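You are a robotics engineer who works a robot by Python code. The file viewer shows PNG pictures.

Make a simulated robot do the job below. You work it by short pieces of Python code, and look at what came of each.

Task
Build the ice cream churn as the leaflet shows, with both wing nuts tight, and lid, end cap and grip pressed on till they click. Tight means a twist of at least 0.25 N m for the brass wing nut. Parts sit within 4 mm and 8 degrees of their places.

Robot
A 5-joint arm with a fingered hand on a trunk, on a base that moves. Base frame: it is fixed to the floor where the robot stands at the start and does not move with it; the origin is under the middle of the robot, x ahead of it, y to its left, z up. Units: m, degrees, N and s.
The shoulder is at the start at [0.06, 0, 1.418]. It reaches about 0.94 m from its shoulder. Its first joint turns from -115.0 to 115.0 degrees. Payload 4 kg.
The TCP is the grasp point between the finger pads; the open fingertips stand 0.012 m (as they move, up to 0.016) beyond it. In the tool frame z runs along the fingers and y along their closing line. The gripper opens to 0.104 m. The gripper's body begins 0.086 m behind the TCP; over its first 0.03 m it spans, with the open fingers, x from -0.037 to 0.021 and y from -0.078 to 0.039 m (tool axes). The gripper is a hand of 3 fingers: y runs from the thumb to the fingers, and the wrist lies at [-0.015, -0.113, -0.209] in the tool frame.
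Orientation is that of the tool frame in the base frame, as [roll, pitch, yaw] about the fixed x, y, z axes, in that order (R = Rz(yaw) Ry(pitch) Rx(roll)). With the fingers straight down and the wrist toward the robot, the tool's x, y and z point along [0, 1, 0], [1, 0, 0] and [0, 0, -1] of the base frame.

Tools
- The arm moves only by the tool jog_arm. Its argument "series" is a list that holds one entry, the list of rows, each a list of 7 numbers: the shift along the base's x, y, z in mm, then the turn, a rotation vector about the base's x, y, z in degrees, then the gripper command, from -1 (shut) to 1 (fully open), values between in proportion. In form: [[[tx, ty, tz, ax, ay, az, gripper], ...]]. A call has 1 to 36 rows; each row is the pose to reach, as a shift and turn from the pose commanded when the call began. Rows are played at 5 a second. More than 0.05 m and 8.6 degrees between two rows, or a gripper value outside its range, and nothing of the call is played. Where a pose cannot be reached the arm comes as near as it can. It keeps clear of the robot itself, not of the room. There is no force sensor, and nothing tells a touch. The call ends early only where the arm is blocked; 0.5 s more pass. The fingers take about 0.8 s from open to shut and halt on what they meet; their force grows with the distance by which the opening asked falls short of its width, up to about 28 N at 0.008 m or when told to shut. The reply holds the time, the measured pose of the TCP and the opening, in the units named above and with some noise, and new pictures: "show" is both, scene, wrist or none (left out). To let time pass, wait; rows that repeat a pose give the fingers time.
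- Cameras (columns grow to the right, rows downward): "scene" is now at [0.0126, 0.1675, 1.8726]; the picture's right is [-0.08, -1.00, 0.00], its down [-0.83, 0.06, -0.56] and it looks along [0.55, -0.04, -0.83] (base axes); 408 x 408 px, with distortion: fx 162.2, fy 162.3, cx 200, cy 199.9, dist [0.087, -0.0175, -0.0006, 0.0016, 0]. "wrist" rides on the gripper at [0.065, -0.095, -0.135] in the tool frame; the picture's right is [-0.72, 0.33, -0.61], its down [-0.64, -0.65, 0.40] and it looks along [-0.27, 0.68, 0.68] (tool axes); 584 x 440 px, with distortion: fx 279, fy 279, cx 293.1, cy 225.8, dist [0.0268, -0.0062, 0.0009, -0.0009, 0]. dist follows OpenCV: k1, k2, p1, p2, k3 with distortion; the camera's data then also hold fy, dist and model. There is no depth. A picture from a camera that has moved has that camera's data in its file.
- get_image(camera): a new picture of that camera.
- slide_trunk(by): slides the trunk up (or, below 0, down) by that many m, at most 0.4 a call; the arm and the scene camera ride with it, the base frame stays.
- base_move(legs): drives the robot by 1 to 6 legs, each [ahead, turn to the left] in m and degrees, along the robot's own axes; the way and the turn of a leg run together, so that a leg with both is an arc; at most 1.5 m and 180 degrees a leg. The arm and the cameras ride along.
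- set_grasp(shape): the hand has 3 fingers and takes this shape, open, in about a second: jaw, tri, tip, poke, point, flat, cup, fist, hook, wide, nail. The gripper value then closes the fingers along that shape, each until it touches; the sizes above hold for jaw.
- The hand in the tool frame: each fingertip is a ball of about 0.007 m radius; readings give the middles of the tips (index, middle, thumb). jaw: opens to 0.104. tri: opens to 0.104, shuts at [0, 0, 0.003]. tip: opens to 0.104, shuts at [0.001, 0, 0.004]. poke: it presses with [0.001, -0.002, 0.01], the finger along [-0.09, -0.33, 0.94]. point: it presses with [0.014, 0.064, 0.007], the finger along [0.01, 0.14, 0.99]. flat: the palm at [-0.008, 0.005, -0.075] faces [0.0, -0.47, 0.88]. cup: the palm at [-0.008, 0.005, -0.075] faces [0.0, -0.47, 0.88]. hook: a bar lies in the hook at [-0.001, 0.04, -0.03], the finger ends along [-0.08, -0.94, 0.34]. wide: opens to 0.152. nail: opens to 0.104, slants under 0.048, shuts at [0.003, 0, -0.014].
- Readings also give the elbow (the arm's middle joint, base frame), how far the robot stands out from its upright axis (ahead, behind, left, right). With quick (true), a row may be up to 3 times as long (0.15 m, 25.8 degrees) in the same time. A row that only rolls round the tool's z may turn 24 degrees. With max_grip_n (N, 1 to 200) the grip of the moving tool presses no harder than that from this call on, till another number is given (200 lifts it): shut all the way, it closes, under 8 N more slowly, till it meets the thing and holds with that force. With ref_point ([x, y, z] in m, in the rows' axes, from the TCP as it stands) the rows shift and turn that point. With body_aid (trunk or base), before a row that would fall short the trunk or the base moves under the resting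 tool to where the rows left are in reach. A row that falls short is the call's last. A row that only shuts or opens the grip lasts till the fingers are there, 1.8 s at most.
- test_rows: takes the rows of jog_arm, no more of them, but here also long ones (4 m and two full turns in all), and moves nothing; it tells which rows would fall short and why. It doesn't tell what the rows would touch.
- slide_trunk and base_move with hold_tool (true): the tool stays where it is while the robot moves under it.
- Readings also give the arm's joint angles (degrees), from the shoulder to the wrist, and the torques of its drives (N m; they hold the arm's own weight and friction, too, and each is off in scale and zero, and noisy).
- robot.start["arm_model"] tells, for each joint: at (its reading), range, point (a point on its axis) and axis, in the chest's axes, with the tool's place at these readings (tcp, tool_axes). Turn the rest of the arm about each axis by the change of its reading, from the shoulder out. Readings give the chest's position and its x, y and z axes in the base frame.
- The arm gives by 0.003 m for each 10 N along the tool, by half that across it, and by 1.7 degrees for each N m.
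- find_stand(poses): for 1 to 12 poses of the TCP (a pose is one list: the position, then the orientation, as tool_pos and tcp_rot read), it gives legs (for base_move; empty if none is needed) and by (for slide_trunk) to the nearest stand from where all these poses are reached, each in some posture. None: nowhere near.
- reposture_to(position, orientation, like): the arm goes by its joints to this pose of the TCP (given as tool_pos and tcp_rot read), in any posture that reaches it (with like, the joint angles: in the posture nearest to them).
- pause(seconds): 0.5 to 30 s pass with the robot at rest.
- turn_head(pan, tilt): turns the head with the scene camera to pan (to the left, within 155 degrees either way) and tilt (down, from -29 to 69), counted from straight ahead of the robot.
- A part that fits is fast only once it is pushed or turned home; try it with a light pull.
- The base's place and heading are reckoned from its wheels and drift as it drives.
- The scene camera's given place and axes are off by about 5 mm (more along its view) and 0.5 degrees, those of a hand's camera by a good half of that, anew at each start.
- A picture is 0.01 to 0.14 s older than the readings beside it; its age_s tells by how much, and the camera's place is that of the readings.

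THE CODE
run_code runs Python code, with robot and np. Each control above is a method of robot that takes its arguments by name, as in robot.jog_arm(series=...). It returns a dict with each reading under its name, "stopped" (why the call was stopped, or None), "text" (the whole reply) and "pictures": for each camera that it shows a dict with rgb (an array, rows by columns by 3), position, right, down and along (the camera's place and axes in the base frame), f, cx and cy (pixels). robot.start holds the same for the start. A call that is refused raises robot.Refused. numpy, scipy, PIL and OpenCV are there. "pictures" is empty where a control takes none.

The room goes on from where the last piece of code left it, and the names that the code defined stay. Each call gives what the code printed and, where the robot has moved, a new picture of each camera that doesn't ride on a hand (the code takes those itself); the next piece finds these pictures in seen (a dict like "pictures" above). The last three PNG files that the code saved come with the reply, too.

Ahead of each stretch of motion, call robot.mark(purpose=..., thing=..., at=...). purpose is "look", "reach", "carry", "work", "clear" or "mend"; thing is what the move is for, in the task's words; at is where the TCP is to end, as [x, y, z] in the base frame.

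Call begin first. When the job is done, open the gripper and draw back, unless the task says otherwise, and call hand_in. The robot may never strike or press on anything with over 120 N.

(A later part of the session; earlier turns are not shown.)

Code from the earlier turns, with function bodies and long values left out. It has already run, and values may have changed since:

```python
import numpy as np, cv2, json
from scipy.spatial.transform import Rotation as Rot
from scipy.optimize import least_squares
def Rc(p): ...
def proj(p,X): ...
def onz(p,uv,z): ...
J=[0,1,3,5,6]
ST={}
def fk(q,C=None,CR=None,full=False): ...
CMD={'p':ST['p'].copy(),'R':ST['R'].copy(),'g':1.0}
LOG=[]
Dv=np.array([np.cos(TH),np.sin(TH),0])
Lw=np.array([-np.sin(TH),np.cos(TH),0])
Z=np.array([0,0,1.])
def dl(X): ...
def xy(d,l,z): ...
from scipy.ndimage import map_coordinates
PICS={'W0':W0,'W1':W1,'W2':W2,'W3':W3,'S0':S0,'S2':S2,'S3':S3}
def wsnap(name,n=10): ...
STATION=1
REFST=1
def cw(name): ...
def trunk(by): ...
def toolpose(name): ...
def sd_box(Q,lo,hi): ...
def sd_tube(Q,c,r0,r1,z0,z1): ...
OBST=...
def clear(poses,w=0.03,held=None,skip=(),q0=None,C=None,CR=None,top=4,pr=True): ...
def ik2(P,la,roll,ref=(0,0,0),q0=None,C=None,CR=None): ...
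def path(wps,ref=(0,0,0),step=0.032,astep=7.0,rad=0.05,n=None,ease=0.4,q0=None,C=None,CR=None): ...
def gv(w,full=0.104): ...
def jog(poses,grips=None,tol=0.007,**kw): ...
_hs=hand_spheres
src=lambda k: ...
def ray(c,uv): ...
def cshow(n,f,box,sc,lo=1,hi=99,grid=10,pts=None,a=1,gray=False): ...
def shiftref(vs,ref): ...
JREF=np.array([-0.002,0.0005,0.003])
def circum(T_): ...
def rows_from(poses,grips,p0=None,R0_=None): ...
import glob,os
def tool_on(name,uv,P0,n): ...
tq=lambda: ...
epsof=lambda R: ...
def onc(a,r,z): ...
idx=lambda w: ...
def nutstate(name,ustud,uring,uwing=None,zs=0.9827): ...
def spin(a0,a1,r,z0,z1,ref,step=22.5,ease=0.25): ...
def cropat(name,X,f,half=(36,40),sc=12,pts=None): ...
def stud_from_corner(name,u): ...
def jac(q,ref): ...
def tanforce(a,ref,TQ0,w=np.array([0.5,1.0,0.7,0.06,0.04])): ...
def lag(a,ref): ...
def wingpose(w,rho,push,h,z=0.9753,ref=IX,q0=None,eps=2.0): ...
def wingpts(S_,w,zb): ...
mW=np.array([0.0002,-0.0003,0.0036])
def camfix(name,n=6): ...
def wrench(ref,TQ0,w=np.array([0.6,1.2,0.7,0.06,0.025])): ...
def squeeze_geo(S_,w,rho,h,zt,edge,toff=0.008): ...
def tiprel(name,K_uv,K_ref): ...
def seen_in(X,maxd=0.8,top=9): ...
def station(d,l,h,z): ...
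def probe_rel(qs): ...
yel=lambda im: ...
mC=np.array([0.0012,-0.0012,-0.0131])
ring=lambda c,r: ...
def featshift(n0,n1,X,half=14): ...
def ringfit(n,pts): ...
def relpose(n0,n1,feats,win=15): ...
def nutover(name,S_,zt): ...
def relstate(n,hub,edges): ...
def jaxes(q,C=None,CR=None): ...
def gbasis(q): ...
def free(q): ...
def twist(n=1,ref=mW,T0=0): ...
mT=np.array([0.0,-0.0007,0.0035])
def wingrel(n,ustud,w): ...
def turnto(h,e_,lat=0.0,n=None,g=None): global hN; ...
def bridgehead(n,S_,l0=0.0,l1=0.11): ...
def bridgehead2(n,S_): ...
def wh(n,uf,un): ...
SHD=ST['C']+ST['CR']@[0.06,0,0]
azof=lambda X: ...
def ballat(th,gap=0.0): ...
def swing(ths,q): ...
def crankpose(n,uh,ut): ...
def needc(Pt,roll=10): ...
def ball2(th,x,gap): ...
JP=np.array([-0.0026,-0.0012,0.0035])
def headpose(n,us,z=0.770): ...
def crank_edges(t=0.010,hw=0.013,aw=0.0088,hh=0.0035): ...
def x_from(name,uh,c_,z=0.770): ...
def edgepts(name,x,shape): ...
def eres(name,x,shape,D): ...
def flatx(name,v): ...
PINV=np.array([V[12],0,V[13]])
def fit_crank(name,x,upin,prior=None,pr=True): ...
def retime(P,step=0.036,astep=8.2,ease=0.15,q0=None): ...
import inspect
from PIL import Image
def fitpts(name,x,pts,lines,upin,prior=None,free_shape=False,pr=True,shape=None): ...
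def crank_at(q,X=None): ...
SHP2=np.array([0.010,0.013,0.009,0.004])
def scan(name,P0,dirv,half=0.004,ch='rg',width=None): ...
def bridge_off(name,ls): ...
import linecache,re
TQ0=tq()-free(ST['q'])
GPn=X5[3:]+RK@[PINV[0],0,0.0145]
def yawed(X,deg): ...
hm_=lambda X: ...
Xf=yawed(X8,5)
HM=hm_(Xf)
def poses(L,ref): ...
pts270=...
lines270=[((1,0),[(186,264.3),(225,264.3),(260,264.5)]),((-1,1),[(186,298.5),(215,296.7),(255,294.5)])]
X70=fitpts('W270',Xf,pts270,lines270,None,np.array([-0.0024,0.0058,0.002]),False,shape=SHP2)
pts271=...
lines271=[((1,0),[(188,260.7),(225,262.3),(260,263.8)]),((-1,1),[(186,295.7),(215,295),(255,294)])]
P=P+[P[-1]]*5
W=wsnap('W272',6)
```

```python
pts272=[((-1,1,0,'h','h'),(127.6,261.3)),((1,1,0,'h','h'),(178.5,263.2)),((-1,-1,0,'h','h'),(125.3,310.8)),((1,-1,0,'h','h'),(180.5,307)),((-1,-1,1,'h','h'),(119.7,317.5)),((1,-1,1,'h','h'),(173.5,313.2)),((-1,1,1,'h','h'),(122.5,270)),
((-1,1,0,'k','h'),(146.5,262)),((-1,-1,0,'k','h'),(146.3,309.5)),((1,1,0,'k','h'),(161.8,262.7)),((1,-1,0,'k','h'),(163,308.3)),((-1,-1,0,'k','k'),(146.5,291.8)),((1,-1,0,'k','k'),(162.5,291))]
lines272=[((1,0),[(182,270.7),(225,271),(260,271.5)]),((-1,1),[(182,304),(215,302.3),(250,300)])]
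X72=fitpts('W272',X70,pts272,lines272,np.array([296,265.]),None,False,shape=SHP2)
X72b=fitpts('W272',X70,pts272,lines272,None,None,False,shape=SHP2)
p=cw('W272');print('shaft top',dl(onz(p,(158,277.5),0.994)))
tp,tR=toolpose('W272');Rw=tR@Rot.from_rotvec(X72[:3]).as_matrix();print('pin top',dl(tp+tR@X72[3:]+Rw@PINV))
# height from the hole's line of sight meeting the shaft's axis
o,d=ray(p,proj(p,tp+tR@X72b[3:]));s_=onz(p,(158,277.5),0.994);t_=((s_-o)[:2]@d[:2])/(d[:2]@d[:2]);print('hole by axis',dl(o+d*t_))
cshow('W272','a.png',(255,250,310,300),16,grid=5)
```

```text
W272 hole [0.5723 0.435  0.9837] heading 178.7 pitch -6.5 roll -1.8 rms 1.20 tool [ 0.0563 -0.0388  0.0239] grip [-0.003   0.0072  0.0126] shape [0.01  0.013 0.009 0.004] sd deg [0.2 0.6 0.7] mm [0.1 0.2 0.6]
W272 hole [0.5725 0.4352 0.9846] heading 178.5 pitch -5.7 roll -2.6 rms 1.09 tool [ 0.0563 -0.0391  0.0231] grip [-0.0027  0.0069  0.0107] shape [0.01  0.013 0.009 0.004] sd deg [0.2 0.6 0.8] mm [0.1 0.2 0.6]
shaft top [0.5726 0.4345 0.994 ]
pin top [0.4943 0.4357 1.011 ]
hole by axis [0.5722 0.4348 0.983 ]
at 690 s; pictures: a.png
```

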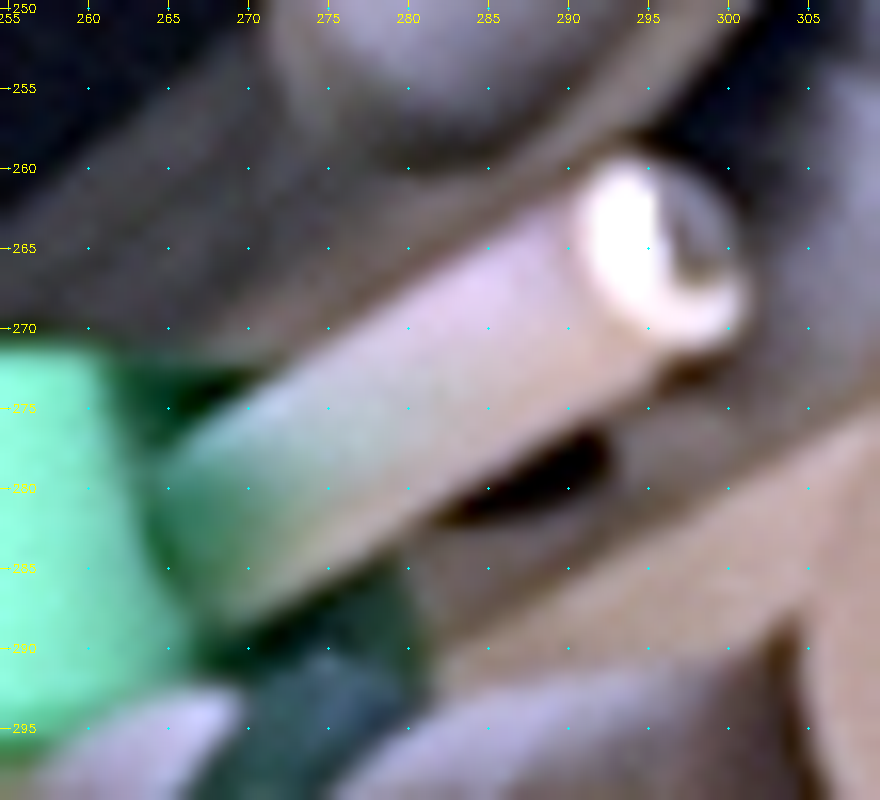

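```python
G0=xy(0.7847,0.1794,0.80);C0=xy(0.971,-0.029,0.77)
for nm,X in(('grip',G0),('cap',C0)):
    L=[]
    for n in PICS:
        try:
            p=cw(n);c=(X-p['position'])@Rc(p)
            if c[2]<0.05: continue
            u=proj(p,X)
            h,w=PICS[n]['rgb'].shape[:2]
            if 15<u[0]<w-15 and 15<u[1]<h-15 and np.hypot(*c[:2])/c[2]<1.3: L.append((round(float(np.linalg.norm(c)),3),n,u.round().astype(int).tolist(),PICS[n].get('station')))
        except Exception as e: pass
    print(nm,sorted(L)[:24])
print(STATION,REFST)
```

```text
grip [(0.158, 'W165', [273, 402], 1), (0.182, 'W161', [412, 416], 1), (0.183, 'W162', [437, 404], 1), (0.183, 'W163', [437, 404], 1), (0.183, 'W164', [436, 407], 1), (0.292, 'W53', [185, 174], 1), (0.31, 'W46', [127, 384], 1), (0.316, 'W27', [195, 361], 1), (0.322, 'W37', [286, 421], 1), (0.324, 'W36', [276, 415], 1), (0.325, 'W52', [161, 192], 1), (0.328, 'W45', [376, 364], 1), (0.328, 'W60', [188, 410], 1), (0.331, 'W59', [78, 302], 1), (0.332, 'W38', [274, 424], 1), (0.333, 'W28', [327, 313], 1), (0.333, 'W29', [292, 363], 1), (0.336, 'W44', [335, 402], 1), (0.342, 'W47', [274, 384], 1), (0.36, 'W26', [172, 329], 1), (0.373, 'W61', [188, 418], 1), (0.394, 'W139', [360, 418], 1), (0.404, 'W54', [213, 382], 1), (0.439, 'W235', [397, 177], 1)]
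cap [(0.17, 'W203', [84, 106], 1), (0.17, 'W204', [85, 109], 1), (0.17, 'W205', [84, 109], 1), (0.173, 'W202', [85, 117], 1), (0.185, 'W206', [79, 130], 1), (0.214, 'W201', [71, 164], 1), (0.219, 'W255', [105, 132], 1), (0.222, 'W259', [28, 127], 1), (0.223, 'W257', [51, 127], 1), (0.223, 'W258', [51, 127], 1), (0.227, 'W260', [25, 114], 1), (0.235, 'W261', [26, 126], 1), (0.237, 'W254', [25, 107], 1), (0.244, 'W212', [48, 246], 1), (0.254, 'W88', [333, 256], 1), (0.256, 'W256', [59, 167], 1), (0.272, 'W87', [305, 266], 1), (0.312, 'W78', [269, 143], 1), (0.323, 'W79', [267, 154], 1), (0.338, 'W5', [180, 167], 1), (0.389, 'W165', [431, 262], 1), (0.393, 'W14', [303, 380], 1), (0.405, 'W149', [490, 368], 1), (0.406, 'W150', [491, 367], 1)]
1 1
at 690 s; pictures: none, as the robot has not moved
```

View /workdir/runs/start0/leaf.png

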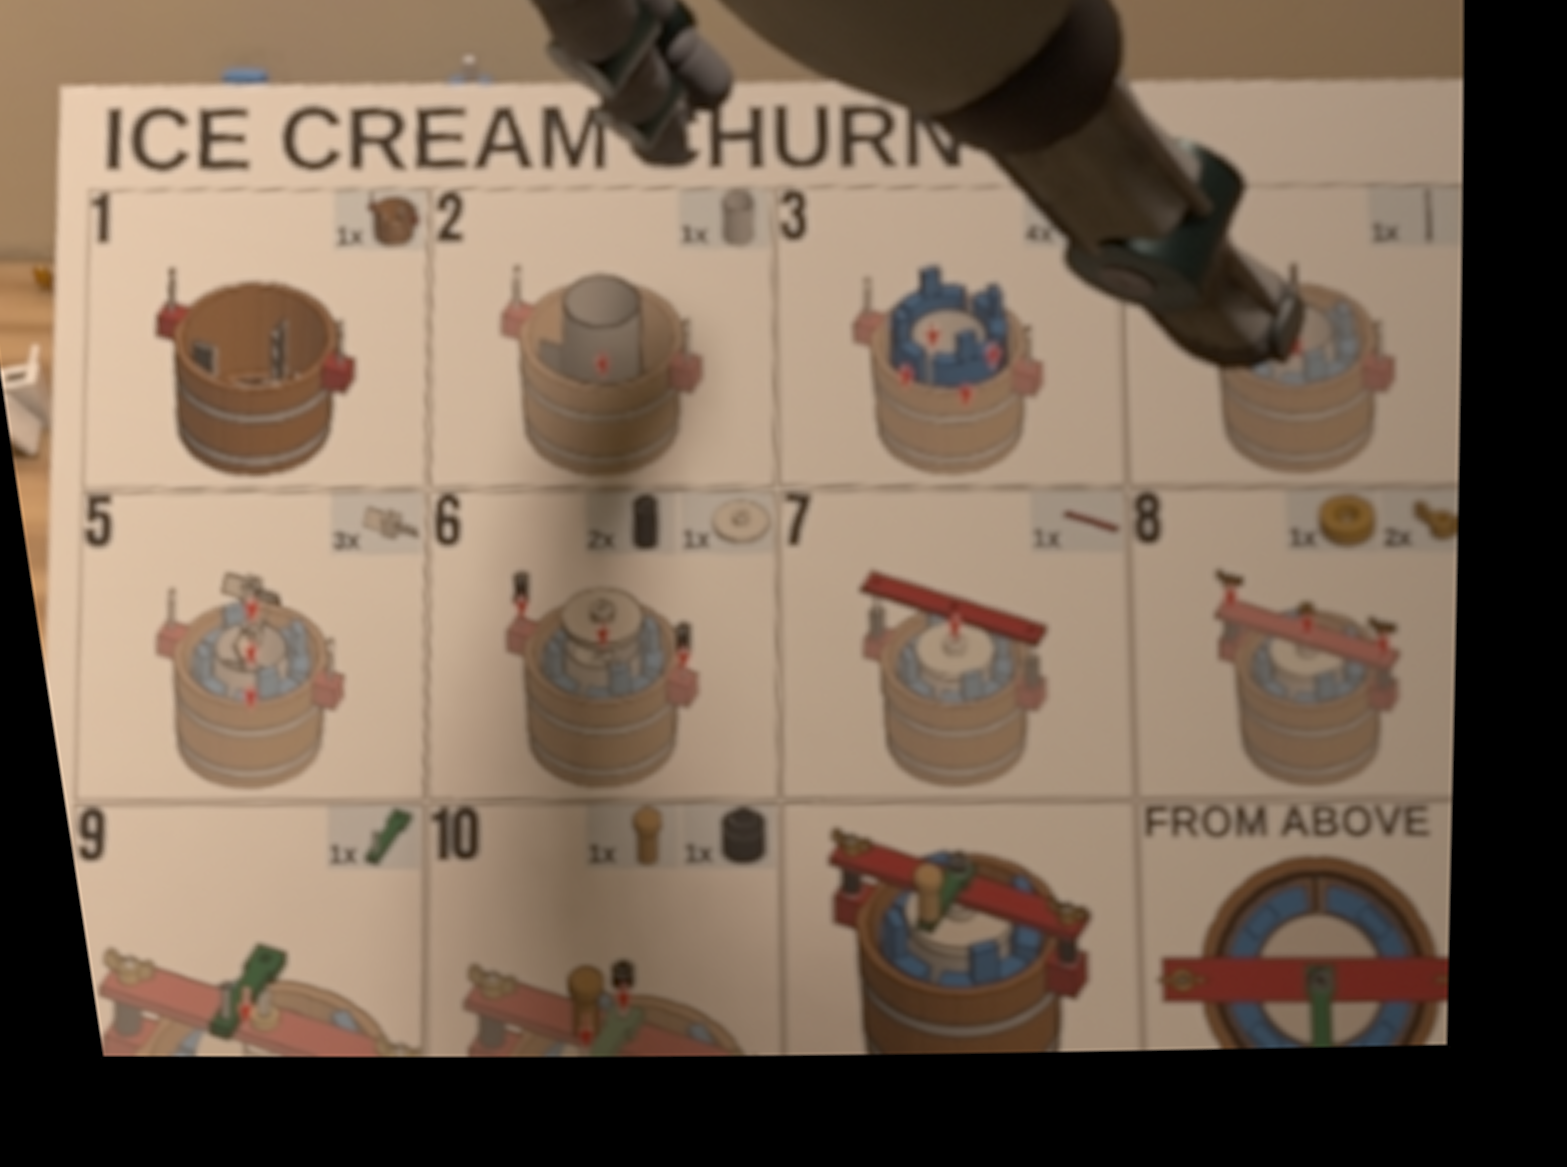

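```python
def crops(names,X,f,half,sc,ncol=3,pts=None,lo=0.5,hi=99.5):
    T=[]
    for n in names:
        u=proj(cw(n),X).round().astype(int);h,w=PICS[n]['rgb'].shape[:2];x0=int(np.clip(u[0]-half,0,w-2*half));y0=int(np.clip(u[1]-half,0,h-2*half))
        cshow(n,'t1.png',(x0,y0,x0+2*half,y0+2*half),sc,lo=lo,hi=hi,grid=10,pts=None if pts is None else proj(cw(n),pts));a=np.array(Image.open('t1.png'));cv2.putText(a,n,(5,a.shape[0]-8),0,0.7,(255,255,255),2);T.append(a)
    os.remove('t1.png')
    while len(T)%ncol: T.append(T[0]*0)
    Image.fromarray(np.vstack([np.hstack(T[i:i+ncol]) for i in range(0,len(T),ncol)])).save(f)
crops(['W165','W53','W46','W27','W52','W59'],xy(0.7847,0.1794,0.79),'a.png',50,5)
crops(['W203','W206','W201','W255','W256','W88'],xy(0.971,-0.029,0.77),'b.png',40,6)
print(seen_in(G0,1.2,30))
```

```text
[(np.float64(0.57), 'W165', [273.0, 402.0]), (np.float64(1.05), 'W53', [185.0, 174.0]), (np.float64(1.11), 'W46', [127.0, 384.0]), (np.float64(1.13), 'W27', [195.0, 361.0]), (np.float64(1.15), 'W37', [286.0, 421.0]), (np.float64(1.16), 'W36', [276.0, 415.0]), (np.float64(1.16), 'W52', [161.0, 192.0]), (np.float64(1.17), 'W60', [188.0, 410.0]), (np.float64(1.19), 'W29', [292.0, 363.0]), (np.float64(1.19), 'W38', [274.0, 424.0]), (np.float64(1.19), 'W59', [78.0, 302.0]), (np.float64(1.2), 'W44', [335.0, 402.0]), (np.float64(1.23), 'W47', [274.0, 384.0]), (np.float64(1.29), 'W26', [172.0, 329.0]), (np.float64(1.34), 'W61', [188.0, 418.0]), (np.float64(1.41), 'W139', [360.0, 418.0]), (np.float64(1.45), 'W54', [213.0, 382.0]), (np.float64(1.69), 'W119', [403.0, 151.0]), (np.float64(1.69), 'W120', [403.0, 151.0]), (np.float64(1.69), 'W241', [260.0, 411.0]), (np.float64(1.7), 'W242', [273.0, 404.0]), (np.float64(1.71), 'W239', [192.0, 411.0]), (np.float64(1.71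), 'W243', [302.0, 390.0]), (np.float64(1.73), 'W244', [324.0, 371.0]), (np.float64(1.8), 'W200', [253.0, 367.0]), (np.float64(1.89), 'W93', [354.0, 419.0]), (np.float64(1.92), 'W12', [366.0, 412.0]), (np.float64(1.95), 'W131', [365.0, 412.0]), (np.float64(1.95), 'W49', [221.0, 416.0]), (np.float64(1.95), 'W7', [97.0, 292.0])]
at 690 s; pictures: a.png, b.png
```

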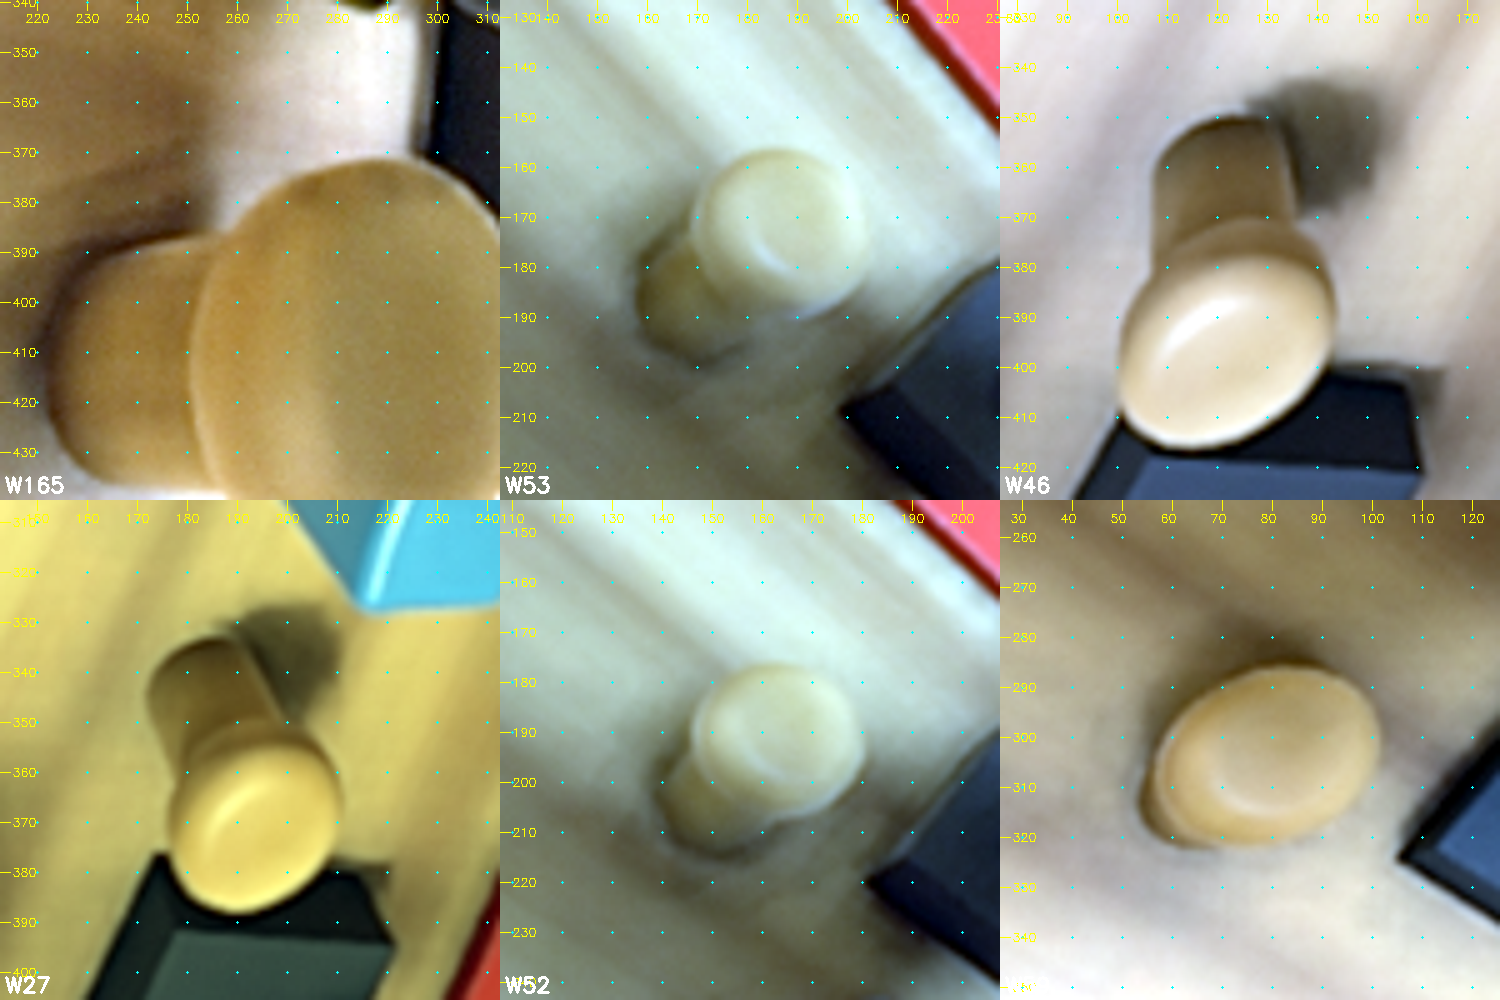

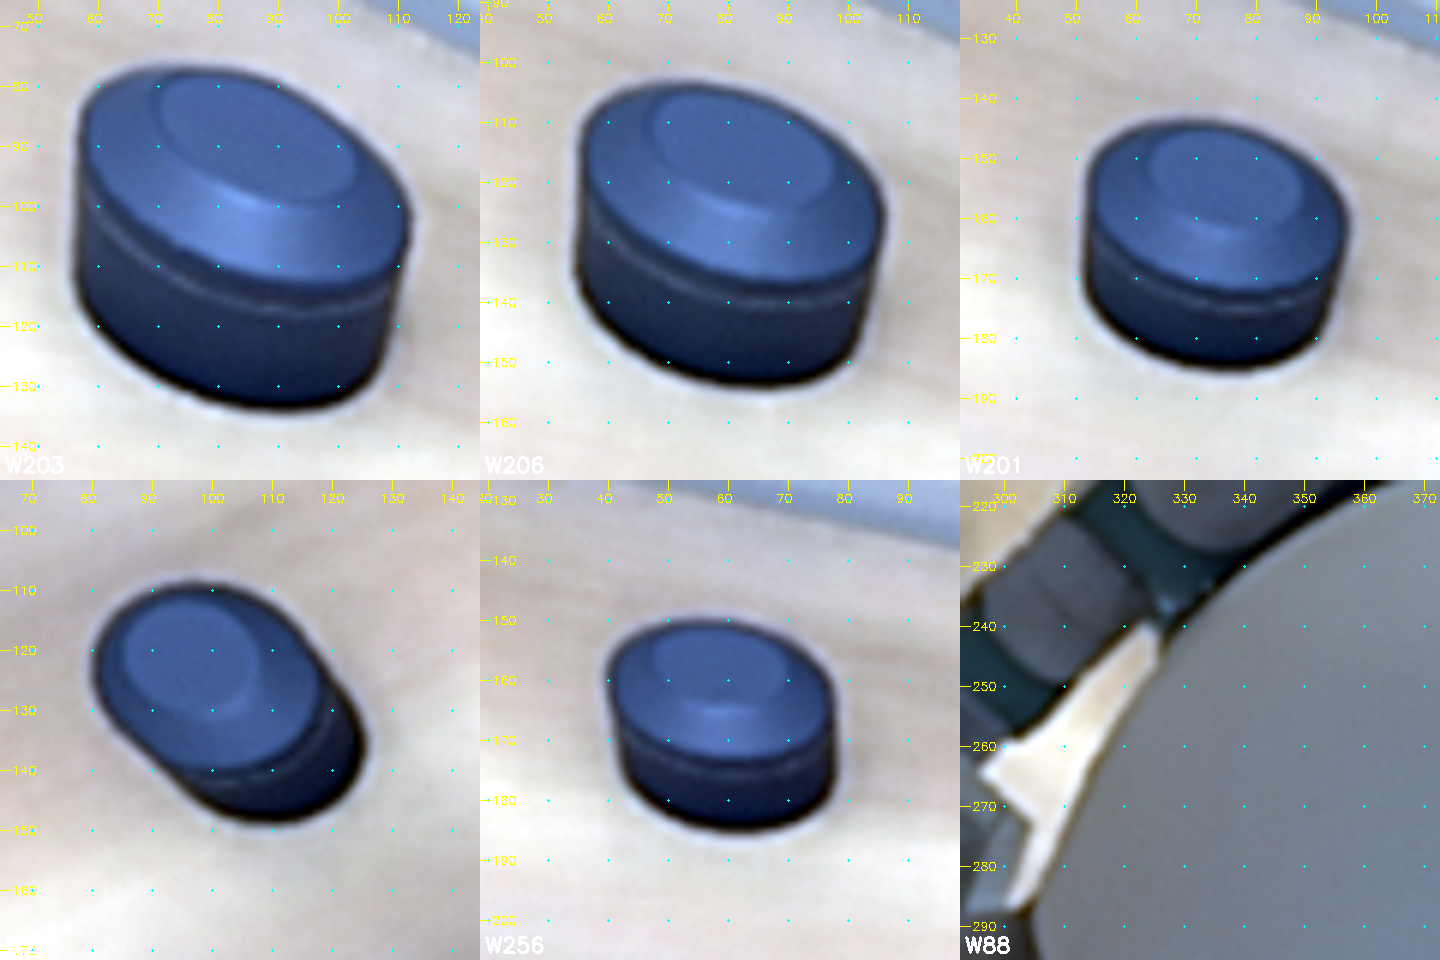

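```python
from scipy.spatial import ConvexHull
def outline_dark(n,uc,rmax=45,nang=72):
    im=PICS[n]['rgb'].astype(float);G=(im[...,0]/255)**1.0;out=[]
    for a in np.linspace(0,2*np.pi,nang,endpoint=False):
        s=np.arange(4,rmax,0.1);U=uc+s[:,None]*[np.cos(a),np.sin(a)];v=map_coordinates(G,U[:,::-1].T,order=1,mode='nearest');g=np.gradient(v);j=np.argmax(g)
        lo=v[max(j-25,0)];hi=v[min(j+25,len(v)-1)];k=np.argmin(np.abs(v[max(j-15,0):j+15]-(lo+hi)/2))+max(j-15,0);out.append(U[k])
    return np.array(out)
def hull_sd(cam,c,prof,U,ax=Z):
    ax=np.array(ax,float);e1=np.cross(ax,[1,0.1,0]);e1/=np.linalg.norm(e1);e2=np.cross(ax,e1);th=np.linspace(0,2*np.pi,90,endpoint=False);Cc=np.cos(th)[:,None]*e1+np.sin(th)[:,None]*e2
    Pn=proj(cam,np.vstack([c+ax*z+r*Cc for r,z in prof]));E=ConvexHull(Pn).equations
    return (U@E[:,:2].T+E[:,2]).max(1)
capn=['W203','W206','W201','W255','W256','W259']
OUT={n:outline_dark(n,proj(cw(n),xy(0.971,-0.029,0.77))) for n in capn}
capprof=lambda x:[(x[0],0),(x[0],x[1]),(x[2],x[3])]
def f(x):
    r=[]
    for i,n in enumerate(capn): r+=[hull_sd(cw(n),xy(x[0],x[1],x[2])+x[7+3*i:10+3*i],capprof(x[3:7]),OUT[n])/0.3,x[7+3*i:10+3*i]/0.001]
    return np.r_[np.concatenate(r),(x[5]/x[3]-0.62)/0.02]
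s=least_squares(f,np.r_[0.971,-0.029,0.761,0.012,0.014,0.007,0.017,np.zeros(18)],x_scale=1e-3,loss='soft_l1');print(s.x[:7].round(4),np.median(np.abs(s.fun)),(s.x[7:].reshape(-1,3)*1e3).round(1))
CAPX=s.x[:7].copy()
th=np.linspace(0,2*np.pi,24,endpoint=False);Cc=np.cos(th)[:,None]*Dv+np.sin(th)[:,None]*Lw
crops(capn,xy(0.971,-0.029,0.77),'b.png',40,6,pts=np.vstack([xy(*CAPX[:3])+Z*z+r*Cc for r,z in capprof(CAPX[3:7])]))
crops(['W165','W53','W46','W27','W52','W59'],xy(0.7847,0.1794,0.79),'a.png',60,4,pts=np.vstack([xy(0.7847,0.1794,0.76)+Z*z+r*Cc for r,z in[(0.012,0),(0.0155,0.043),(0.0155,0.053),(0.009,0.057)]]))
```

```text
[ 0.9722 -0.0295  0.7616  0.0098  0.0146  0.0061  0.0186] 0.18410491861052 [[ 0.5  0.5 -0.5]
 [-0.3  0.   1.2]
 [-0.8 -0.2  0. ]
 [ 0.7 -0.5  0.5]
 [-0.2  0.3 -1. ]
 [ 0.  -0.1 -0. ]]
at 690 s; pictures: b.png, a.png
```

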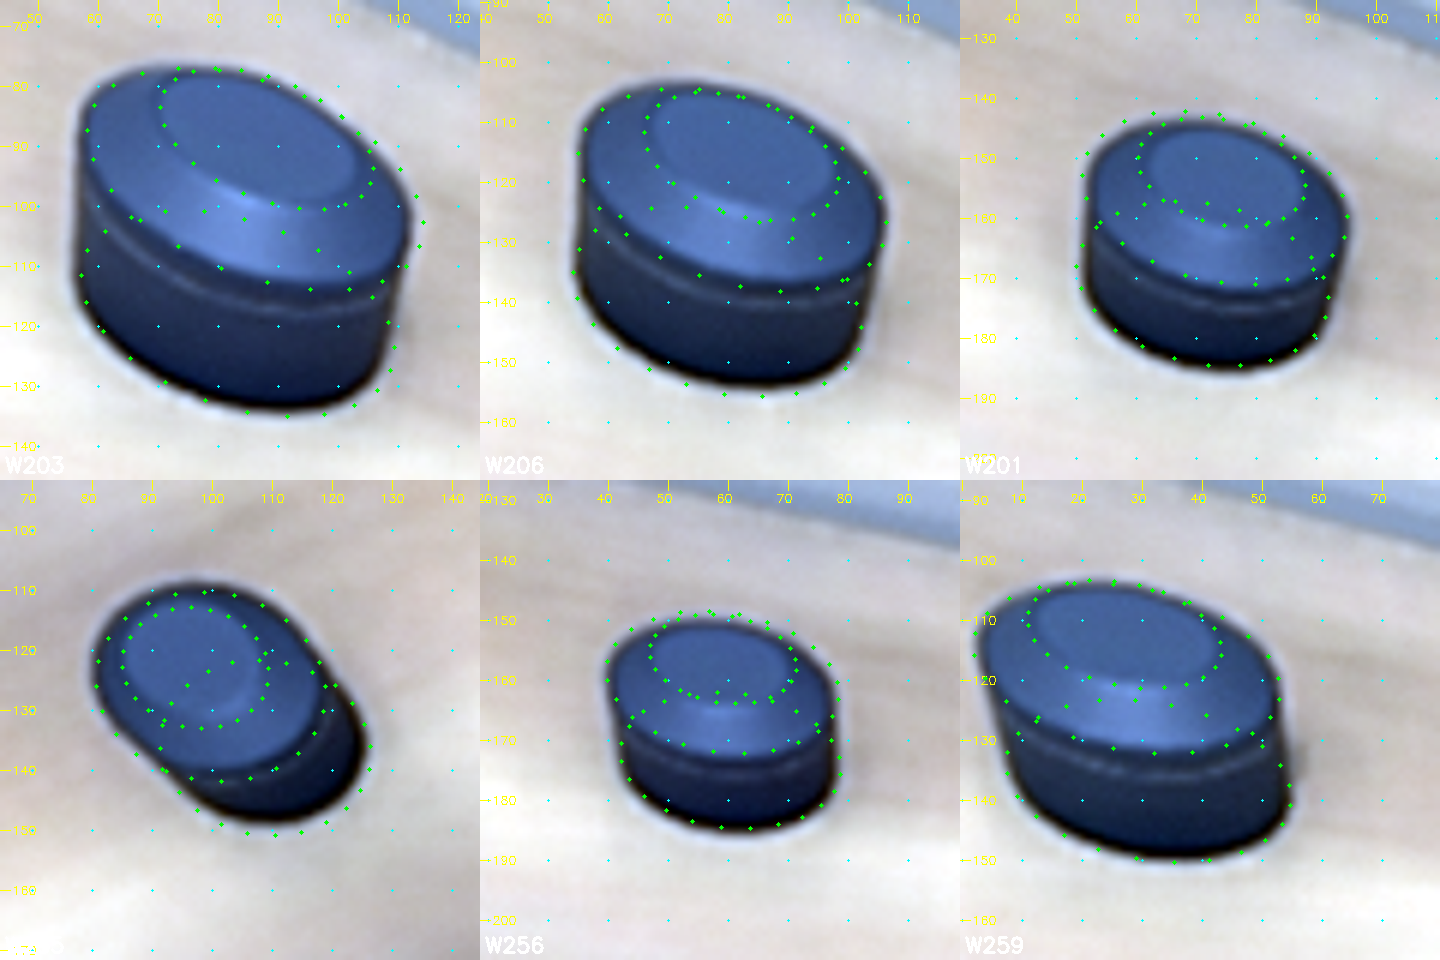

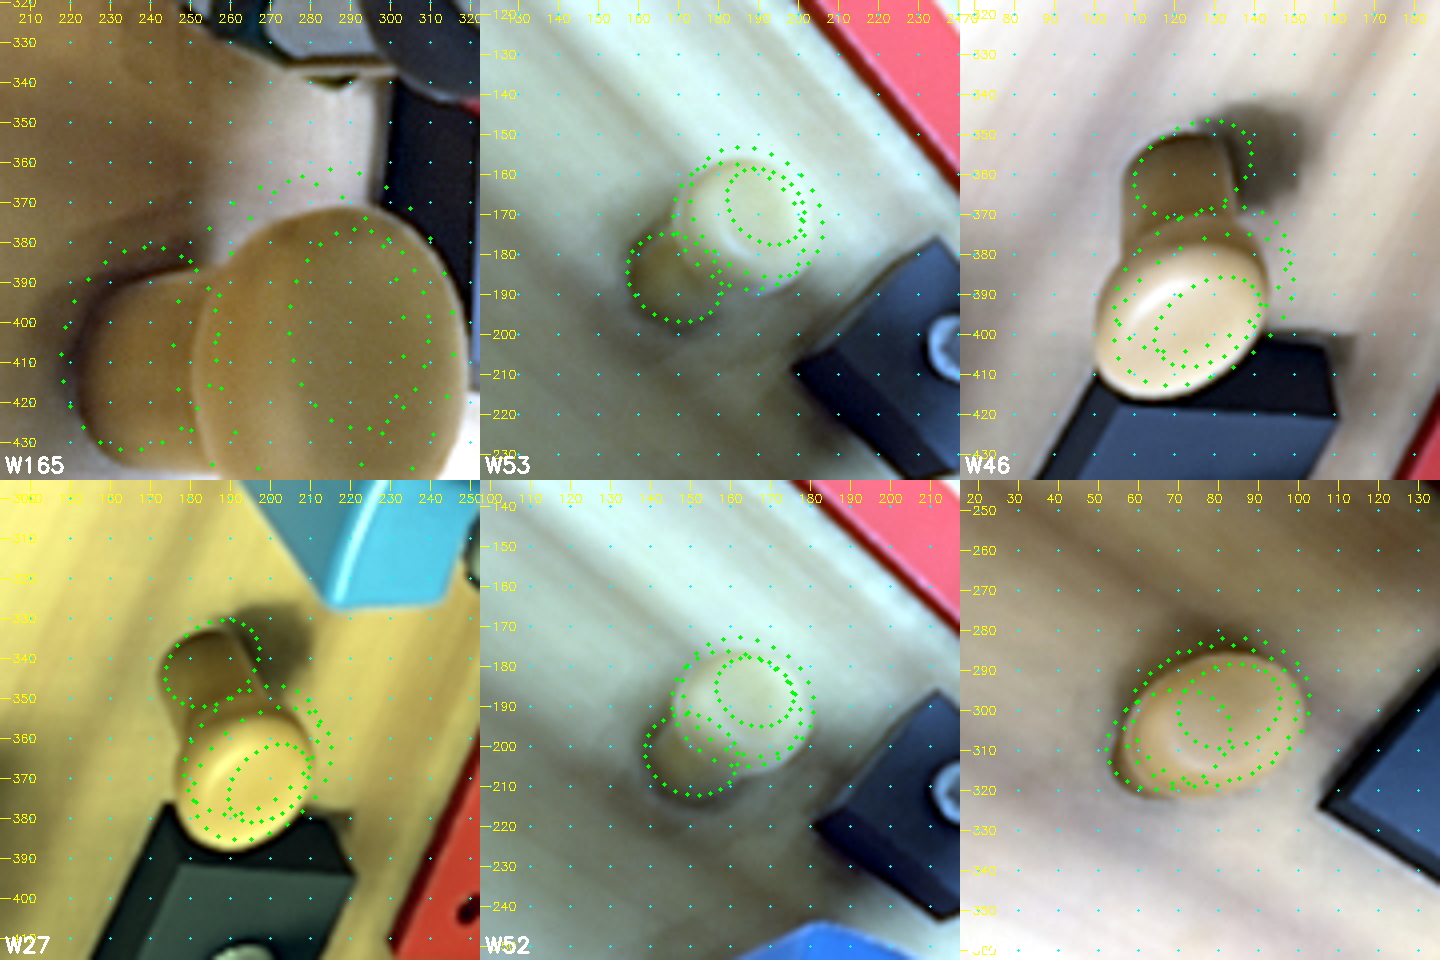

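```python
KN={'W165':[(250.7,410),(289,371),(300,372.5),(312,384),(258,386),(255,438),(319,414),(270,375.5)],'W53':[(186,156),(169,171),(204,175),(188,190)],'W46':[(100.3,400),(115,416.3),(143.7,387),(128,370),(137,407),(107,381.5)],'W27':[(176,370),(191,388),(211,365),(204,381.5)],'W52':[(162.5,176),(146,190),(180.3,192),(163,207)],'W59':[(82,285.3),(102,300),(56.5,308),(74,321.7)]}
SM={'W165':[(240,387.5),(250,386),(222.5,417),(228,395),(240,436),(250,437)],'W53':[(157.5,186),(170,199)],'W46':[(124,349.7),(106.5,365),(106.7,375),(133,355),(135.3,368)],'W27':[(186,333),(171.7,345),(176,358),(191,336),(197,347)],'W52':[(138.5,203),(152,215)]}
def knobprof(r,z0,z1,rho0,rho1):
    a=np.radians([0,30,60,90]);return [(r-rho0+rho0*np.cos(t),z0+rho0-rho0*np.sin(t)) for t in a]+[(r-rho1+rho1*np.cos(t),z1-rho1+rho1*np.sin(t)) for t in a]
def f(x):
    r=[]
    for i,n in enumerate(KN):
        c=xy(x[0],x[1],0.7605)+x[8+3*i:11+3*i];r+=[hull_sd(cw(n),c,knobprof(*x[3:8]),np.array(KN[n]))/0.4,x[8+3*i:11+3*i]/0.001]
        if n in SM: r+=[hull_sd(cw(n),c,[(x[2],0),(x[2],0.04)],np.array(SM[n]))/0.5]
    return np.r_[np.concatenate(r),(x[6:8]-0.005)/0.002]
s=least_squares(f,np.r_[0.7825,0.1794,0.011,0.015,0.04,0.057,0.005,0.005,np.zeros(18)],x_scale=1e-3,loss='soft_l1');print(s.x[:8].round(4),np.median(np.abs(s.fun)),(s.x[8:].reshape(-1,3)*1e3).round(1))
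GRX=s.x[:8].copy();print(np.sqrt(np.diag(np.linalg.inv(s.jac.T@s.jac)))[:8].round(4))
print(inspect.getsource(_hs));print(ST['chest position'],dl(SHD) if 'SHD' in globals() else None)
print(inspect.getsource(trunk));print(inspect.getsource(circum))
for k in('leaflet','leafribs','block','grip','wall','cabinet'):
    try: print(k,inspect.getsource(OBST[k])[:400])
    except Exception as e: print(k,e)
```

```text
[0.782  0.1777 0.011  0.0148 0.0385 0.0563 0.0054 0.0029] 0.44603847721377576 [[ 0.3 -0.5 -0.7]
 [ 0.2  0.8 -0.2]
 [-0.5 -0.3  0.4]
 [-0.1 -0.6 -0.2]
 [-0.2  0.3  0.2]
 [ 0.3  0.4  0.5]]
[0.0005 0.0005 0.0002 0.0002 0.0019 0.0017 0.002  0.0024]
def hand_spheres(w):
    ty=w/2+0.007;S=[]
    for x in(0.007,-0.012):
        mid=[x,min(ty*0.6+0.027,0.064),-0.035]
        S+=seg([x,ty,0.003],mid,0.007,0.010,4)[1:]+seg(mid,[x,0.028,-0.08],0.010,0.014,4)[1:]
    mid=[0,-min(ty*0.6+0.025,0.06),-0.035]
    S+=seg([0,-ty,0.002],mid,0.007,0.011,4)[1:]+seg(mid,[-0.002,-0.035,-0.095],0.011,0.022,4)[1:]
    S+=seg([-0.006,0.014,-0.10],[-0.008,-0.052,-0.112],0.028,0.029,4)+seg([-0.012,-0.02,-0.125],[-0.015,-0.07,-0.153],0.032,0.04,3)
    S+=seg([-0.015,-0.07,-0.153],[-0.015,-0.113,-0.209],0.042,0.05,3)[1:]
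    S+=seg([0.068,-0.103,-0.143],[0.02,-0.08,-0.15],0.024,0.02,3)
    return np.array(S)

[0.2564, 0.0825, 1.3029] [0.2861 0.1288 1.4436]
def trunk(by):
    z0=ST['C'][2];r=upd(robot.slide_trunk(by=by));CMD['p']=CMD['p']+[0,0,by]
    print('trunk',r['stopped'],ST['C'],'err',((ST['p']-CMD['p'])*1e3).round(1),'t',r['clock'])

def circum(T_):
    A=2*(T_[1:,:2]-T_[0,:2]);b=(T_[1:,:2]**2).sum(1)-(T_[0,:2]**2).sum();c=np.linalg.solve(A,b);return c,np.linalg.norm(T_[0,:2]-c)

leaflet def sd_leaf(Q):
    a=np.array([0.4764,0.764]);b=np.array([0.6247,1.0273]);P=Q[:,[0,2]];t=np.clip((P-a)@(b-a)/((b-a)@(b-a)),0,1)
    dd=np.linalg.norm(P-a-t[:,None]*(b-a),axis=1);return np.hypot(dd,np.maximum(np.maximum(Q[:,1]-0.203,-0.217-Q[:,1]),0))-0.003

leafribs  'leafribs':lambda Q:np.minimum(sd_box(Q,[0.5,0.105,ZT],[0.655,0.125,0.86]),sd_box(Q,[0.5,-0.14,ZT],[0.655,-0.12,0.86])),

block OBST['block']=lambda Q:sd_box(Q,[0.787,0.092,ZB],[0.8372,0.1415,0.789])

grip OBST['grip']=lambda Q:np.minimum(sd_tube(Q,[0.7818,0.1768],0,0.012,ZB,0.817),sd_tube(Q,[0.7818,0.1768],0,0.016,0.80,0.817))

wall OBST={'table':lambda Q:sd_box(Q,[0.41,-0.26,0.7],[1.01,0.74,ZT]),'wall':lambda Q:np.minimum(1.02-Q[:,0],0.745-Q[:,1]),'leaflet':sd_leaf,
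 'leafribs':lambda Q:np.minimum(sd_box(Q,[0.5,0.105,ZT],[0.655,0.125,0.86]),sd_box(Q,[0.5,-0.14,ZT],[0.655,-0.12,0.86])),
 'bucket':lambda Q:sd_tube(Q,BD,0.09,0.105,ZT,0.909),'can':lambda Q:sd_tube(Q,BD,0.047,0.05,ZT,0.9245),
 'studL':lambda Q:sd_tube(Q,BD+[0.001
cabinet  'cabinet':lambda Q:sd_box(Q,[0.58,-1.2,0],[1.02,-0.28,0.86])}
at 690 s; pictures: none, as the robot has not moved
```

```python
idx_=[]
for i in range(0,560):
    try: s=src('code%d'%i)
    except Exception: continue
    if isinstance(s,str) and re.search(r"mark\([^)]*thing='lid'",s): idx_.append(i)
print(idx_)
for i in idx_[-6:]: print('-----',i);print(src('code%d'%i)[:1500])
```

```text
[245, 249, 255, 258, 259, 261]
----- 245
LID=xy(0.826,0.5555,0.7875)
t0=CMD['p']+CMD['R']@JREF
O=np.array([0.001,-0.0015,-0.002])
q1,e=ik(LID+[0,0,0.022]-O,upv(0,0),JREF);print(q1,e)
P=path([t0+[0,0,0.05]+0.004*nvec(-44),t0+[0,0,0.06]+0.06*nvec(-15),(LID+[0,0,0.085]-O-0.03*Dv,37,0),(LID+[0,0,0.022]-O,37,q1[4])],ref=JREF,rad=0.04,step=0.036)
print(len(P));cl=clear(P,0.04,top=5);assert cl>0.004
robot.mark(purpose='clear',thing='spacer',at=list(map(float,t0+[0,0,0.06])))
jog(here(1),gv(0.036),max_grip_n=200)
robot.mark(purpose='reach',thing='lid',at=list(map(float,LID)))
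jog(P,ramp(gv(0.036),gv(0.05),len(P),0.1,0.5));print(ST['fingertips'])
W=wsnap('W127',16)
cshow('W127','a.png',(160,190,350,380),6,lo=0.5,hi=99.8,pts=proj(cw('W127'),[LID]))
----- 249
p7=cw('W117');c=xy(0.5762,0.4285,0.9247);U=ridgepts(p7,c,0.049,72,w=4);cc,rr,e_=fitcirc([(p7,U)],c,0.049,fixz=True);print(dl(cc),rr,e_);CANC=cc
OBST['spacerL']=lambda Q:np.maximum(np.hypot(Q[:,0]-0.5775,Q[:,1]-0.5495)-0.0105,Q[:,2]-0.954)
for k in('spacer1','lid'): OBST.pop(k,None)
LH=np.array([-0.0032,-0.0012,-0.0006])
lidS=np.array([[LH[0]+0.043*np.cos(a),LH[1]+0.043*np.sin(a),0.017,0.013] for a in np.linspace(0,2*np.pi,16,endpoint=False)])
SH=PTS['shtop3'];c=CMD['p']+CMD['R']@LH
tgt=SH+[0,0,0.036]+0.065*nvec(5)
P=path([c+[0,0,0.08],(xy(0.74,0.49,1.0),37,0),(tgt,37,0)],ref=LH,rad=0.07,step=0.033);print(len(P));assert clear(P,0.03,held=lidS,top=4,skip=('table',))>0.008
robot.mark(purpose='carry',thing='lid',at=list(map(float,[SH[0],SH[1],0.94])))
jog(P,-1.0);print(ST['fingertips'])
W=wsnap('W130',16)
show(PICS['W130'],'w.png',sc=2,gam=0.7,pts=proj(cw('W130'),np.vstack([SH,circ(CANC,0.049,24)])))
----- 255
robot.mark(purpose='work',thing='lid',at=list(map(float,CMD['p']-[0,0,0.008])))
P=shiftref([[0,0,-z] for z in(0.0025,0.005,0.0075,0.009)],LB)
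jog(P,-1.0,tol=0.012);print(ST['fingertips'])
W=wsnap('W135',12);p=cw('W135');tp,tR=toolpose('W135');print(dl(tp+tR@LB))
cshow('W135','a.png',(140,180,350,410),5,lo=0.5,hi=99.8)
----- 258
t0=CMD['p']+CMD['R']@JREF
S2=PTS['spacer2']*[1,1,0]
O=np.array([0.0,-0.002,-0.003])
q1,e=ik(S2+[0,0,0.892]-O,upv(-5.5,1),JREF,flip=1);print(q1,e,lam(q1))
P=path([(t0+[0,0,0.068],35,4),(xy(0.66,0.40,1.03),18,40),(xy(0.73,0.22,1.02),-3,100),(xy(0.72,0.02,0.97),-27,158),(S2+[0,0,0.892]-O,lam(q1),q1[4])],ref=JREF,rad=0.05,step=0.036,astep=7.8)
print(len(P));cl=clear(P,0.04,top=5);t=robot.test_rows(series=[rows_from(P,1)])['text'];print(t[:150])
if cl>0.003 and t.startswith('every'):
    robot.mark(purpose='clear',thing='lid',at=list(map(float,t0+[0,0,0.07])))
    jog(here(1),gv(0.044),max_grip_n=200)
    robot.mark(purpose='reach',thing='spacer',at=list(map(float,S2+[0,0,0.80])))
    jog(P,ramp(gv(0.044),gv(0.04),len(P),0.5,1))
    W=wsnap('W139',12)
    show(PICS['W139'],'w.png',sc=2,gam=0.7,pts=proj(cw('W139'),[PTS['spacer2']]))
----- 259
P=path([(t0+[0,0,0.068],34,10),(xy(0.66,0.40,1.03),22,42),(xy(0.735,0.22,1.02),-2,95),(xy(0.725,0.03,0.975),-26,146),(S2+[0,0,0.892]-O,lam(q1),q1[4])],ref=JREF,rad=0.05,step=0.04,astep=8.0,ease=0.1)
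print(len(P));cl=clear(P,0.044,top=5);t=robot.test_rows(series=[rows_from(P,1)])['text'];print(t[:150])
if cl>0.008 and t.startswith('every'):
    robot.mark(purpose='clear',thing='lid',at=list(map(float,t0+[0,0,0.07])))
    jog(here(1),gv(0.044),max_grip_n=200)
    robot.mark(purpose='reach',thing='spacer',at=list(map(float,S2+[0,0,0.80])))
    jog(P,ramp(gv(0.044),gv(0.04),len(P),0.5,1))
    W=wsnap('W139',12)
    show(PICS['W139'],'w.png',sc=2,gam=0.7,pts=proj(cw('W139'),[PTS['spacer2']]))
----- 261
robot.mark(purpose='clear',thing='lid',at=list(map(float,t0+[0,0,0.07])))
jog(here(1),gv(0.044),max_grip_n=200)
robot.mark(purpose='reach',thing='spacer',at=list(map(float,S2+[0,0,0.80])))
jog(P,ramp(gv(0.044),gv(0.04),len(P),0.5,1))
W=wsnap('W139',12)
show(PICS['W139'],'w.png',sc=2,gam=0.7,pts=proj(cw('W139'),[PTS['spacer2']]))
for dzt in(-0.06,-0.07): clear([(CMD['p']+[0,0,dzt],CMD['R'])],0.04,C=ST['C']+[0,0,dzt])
at 690 s; pictures: none, as the robot has not moved
```

```python
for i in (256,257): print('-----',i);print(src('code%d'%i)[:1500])
for n in['W133','W134','W135','W136','W137','W138']:
    W=PICS[n];best=min(LOG,key=lambda t:np.linalg.norm(np.array(eval(re.search(r'tool_pos: (\[.*?\])',t).group(1)))-W['tp']))
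    T=np.array(eval(re.search(r'joint torques: (\[.*?\])',best).group(1)))[J]
    print(n,'cmd z %.4f'%W['cp'][2],'read %.4f'%W['tp'][2],'cam %.4f'%toolpose(n)[0][2],'dtq',(T-free(W['q'])).round(2),W['tips'].round(4).tolist())
```

```text
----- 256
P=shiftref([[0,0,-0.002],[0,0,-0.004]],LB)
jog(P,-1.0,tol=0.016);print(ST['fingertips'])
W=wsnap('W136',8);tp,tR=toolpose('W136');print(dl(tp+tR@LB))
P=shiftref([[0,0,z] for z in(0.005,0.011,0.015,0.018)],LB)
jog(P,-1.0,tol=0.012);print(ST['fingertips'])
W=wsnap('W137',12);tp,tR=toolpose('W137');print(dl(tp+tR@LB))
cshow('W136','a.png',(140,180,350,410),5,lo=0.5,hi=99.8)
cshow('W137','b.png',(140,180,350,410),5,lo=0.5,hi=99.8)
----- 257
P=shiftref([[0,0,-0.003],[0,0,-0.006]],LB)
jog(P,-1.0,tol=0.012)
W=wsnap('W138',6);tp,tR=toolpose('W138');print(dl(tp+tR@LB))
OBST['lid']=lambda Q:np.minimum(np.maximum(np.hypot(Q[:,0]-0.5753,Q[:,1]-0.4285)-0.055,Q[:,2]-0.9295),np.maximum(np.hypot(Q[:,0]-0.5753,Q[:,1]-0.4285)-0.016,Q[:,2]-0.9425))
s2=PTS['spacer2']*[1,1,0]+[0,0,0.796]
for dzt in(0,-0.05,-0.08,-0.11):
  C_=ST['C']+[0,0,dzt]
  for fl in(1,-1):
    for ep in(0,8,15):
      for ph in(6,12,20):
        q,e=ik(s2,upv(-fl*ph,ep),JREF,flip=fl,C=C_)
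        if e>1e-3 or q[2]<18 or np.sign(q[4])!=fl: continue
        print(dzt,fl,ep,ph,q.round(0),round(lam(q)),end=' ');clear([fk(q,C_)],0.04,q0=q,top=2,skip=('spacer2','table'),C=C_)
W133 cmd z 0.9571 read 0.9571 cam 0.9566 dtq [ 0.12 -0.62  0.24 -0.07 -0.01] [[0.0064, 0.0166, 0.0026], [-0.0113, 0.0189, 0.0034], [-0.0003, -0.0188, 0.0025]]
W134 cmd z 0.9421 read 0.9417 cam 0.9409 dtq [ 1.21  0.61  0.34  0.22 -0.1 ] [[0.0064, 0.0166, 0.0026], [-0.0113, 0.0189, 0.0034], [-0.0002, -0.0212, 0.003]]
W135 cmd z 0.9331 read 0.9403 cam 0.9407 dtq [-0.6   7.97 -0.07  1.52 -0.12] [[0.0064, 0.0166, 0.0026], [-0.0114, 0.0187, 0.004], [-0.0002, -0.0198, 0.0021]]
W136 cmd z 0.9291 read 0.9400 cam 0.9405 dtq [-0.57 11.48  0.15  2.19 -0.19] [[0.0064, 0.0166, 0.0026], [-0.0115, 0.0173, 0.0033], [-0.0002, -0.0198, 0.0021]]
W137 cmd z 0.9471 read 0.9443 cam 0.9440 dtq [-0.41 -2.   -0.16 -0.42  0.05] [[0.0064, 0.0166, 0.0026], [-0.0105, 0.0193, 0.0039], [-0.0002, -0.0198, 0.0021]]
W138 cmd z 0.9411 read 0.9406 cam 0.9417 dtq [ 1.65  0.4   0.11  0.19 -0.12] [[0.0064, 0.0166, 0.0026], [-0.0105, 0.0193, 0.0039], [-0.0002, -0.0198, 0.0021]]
at 690 s; pictures: none, as the robot has not moved
```

```python
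OBST.pop('crankB',None)
OBST['crank']=lambda Q:np.minimum(sd_box(Q,[0.487,0.421,0.962],[0.586,0.448,0.985]),sd_tube(Q,[0.496,0.4357],0,0.006,0.97,1.012))
print(JREF,JP,mW,mT,mC)
GK=xy(0.782,0.1777,0.7605+0.048)
KREF=np.array([-0.0028,0.0,0.003])
for dz in(0,-0.02,-0.04):
    C_=ST['C']+[0,0,dz]
    for la in(-37,-35,-33):
        q,e=ik2(GK,la,-171.5,KREF,np.array([-20,60,40,90,-171.]),C=C_);p_,R_,pts=fk(q,C_,None,True);print(dz,la,q.round(1),round(e,4),'wrist-shoulder %.3f'%np.linalg.norm(pts[3]-pts[1]),'up in tool',(R_.T@Z).round(3))
for n in['W139','W140','W141']: print(n,PICS[n]['q'],PICS[n]['C'],dl(PICS[n]['tp']))
```

```text
[-0.002   0.0005  0.003 ] [-0.0026 -0.0012  0.0035] [ 0.0002 -0.0003  0.0036] [ 0.     -0.0007  0.0035] [ 0.0012 -0.0012 -0.0131]
0 -37 [ -22.2   93.8   41.    82.1 -171.5] 0.0 wrist-shoulder 0.676 up in tool [ 0.089 -0.005 -0.996]
0 -35 [ -22.2   91.2   46.1   77.7 -171.5] 0.0 wrist-shoulder 0.668 up in tool [ 0.085 -0.04  -0.996]
0 -33 [ -22.2   88.9   50.6   73.5 -171.5] 0.0 wrist-shoulder 0.659 up in tool [ 0.081 -0.075 -0.994]
-0.02 -37 [ -22.2   89.7   46.    81.3 -171.5] 0.0 wrist-shoulder 0.668 up in tool [ 0.089 -0.005 -0.996]
-0.02 -35 [ -22.2   87.4   50.5   77.1 -171.5] 0.0 wrist-shoulder 0.660 up in tool [ 0.085 -0.04  -0.996]
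-0.02 -33 [ -22.2   85.3   54.5   73.2 -171.5] 0.0 wrist-shoulder 0.651 up in tool [ 0.081 -0.075 -0.994]
-0.04 -37 [ -22.2   86.    50.1   80.9 -171.5] 0.0 wrist-shoulder 0.660 up in tool [ 0.089 -0.005 -0.996]
-0.04 -35 [ -22.2   83.9   54.1   77.  -171.5] 0.0 wrist-shoulder 0.652 up in tool [ 0.085 -0.04  -0.996]
-0.04 -33 [ -22.2   82.    57.8   73.2 -171.5] 0.0 wrist-shoulder 0.644 up in tool [ 0.081 -0.075 -0.994]
W139 [ 28.2  90.5  44.9  81.1 170.8] [0.2546 0.1649 1.3748] [ 0.6994 -0.0325  0.8971]
W140 [ 28.2  89.9  45.7  80.8 170.8] [0.2529 0.1652 1.3078] [ 0.6995 -0.0316  0.8323]
W141 [ 28.5  97.5  36.1  82.9 170.6] [0.2532 0.1653 1.3078] [ 0.6991 -0.0358  0.7965]
at 690 s; pictures: none, as the robot has not moved
```

```python
t0=CMD['p']+CMD['R']@KREF
P=path([(t0+Z*0.05,-37,-171.6),(xy(0.66,0.385,1.045),-36.5,-171.5),(xy(0.775,0.26,0.95),-36.5,-171.5),(GK+Z*0.05,-36.5,-171.5)],ref=KREF,rad=0.06,step=0.036)
print(len(P));cl=clear(P,0.04,top=6);cl2=clear(P[:3],0.026,top=3);print(robot.test_rows(series=[rows_from(P,1)])['text'][:200])
P2=path([(GK,-36.5,-171.5)],ref=KREF,q0=path.q);clear(P2,0.048,top=5,q0=path.q);print(robot.test_rows(series=[rows_from(P+P2,1)])['text'][:200])
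```

```text
15
clear: [('crank', 22, 0, [-0.012, 0.032, -0.01]), ('grip', 48, 14, [-0.012, 0.032, -0.01]), ('shaft', 60, 2, [0.0, -0.032, -0.01]), ('bridge', 71, 0, [0.0, -0.032, -0.01]), ('collar', 72, 0, [0.0, -0.032, -0.01]), ('spacerR', 74, 7, [-0.012, 0.038, -0.022])]
clear: [('crank', 18, 0, [-0.012, 0.026, -0.01]), ('shaft', 60, 2, [0.0, -0.026, -0.01]), ('collar', 72, 0, [0.0, -0.026, -0.01])]
every row is in reach
fingertips at the last pose, as now bent (base frame): [[0.78, -0.027, 0.857], [0.784, -0.011, 0.856], [0.822, -0.03, 0.858]]
clear: [('grip', 12, 1, [0.0, -0.035, -0.01]), ('block', 40, 1, [0.0, -0.035, -0.01]), ('table', 47, 1, [-0.012, 0.036, -0.01]), ('wall', 78, 0, [-0.015, -0.113, -0.209]), ('leafribs', 83, 1, [0.007, 0.046, -0.035])]
every row is in reach
fingertips at the last pose, as now bent (base frame): [[0.78, -0.027, 0.807], [0.784, -0.011, 0.806], [0.822, -0.03, 0.808]]
at 690 s; pictures: scene
```

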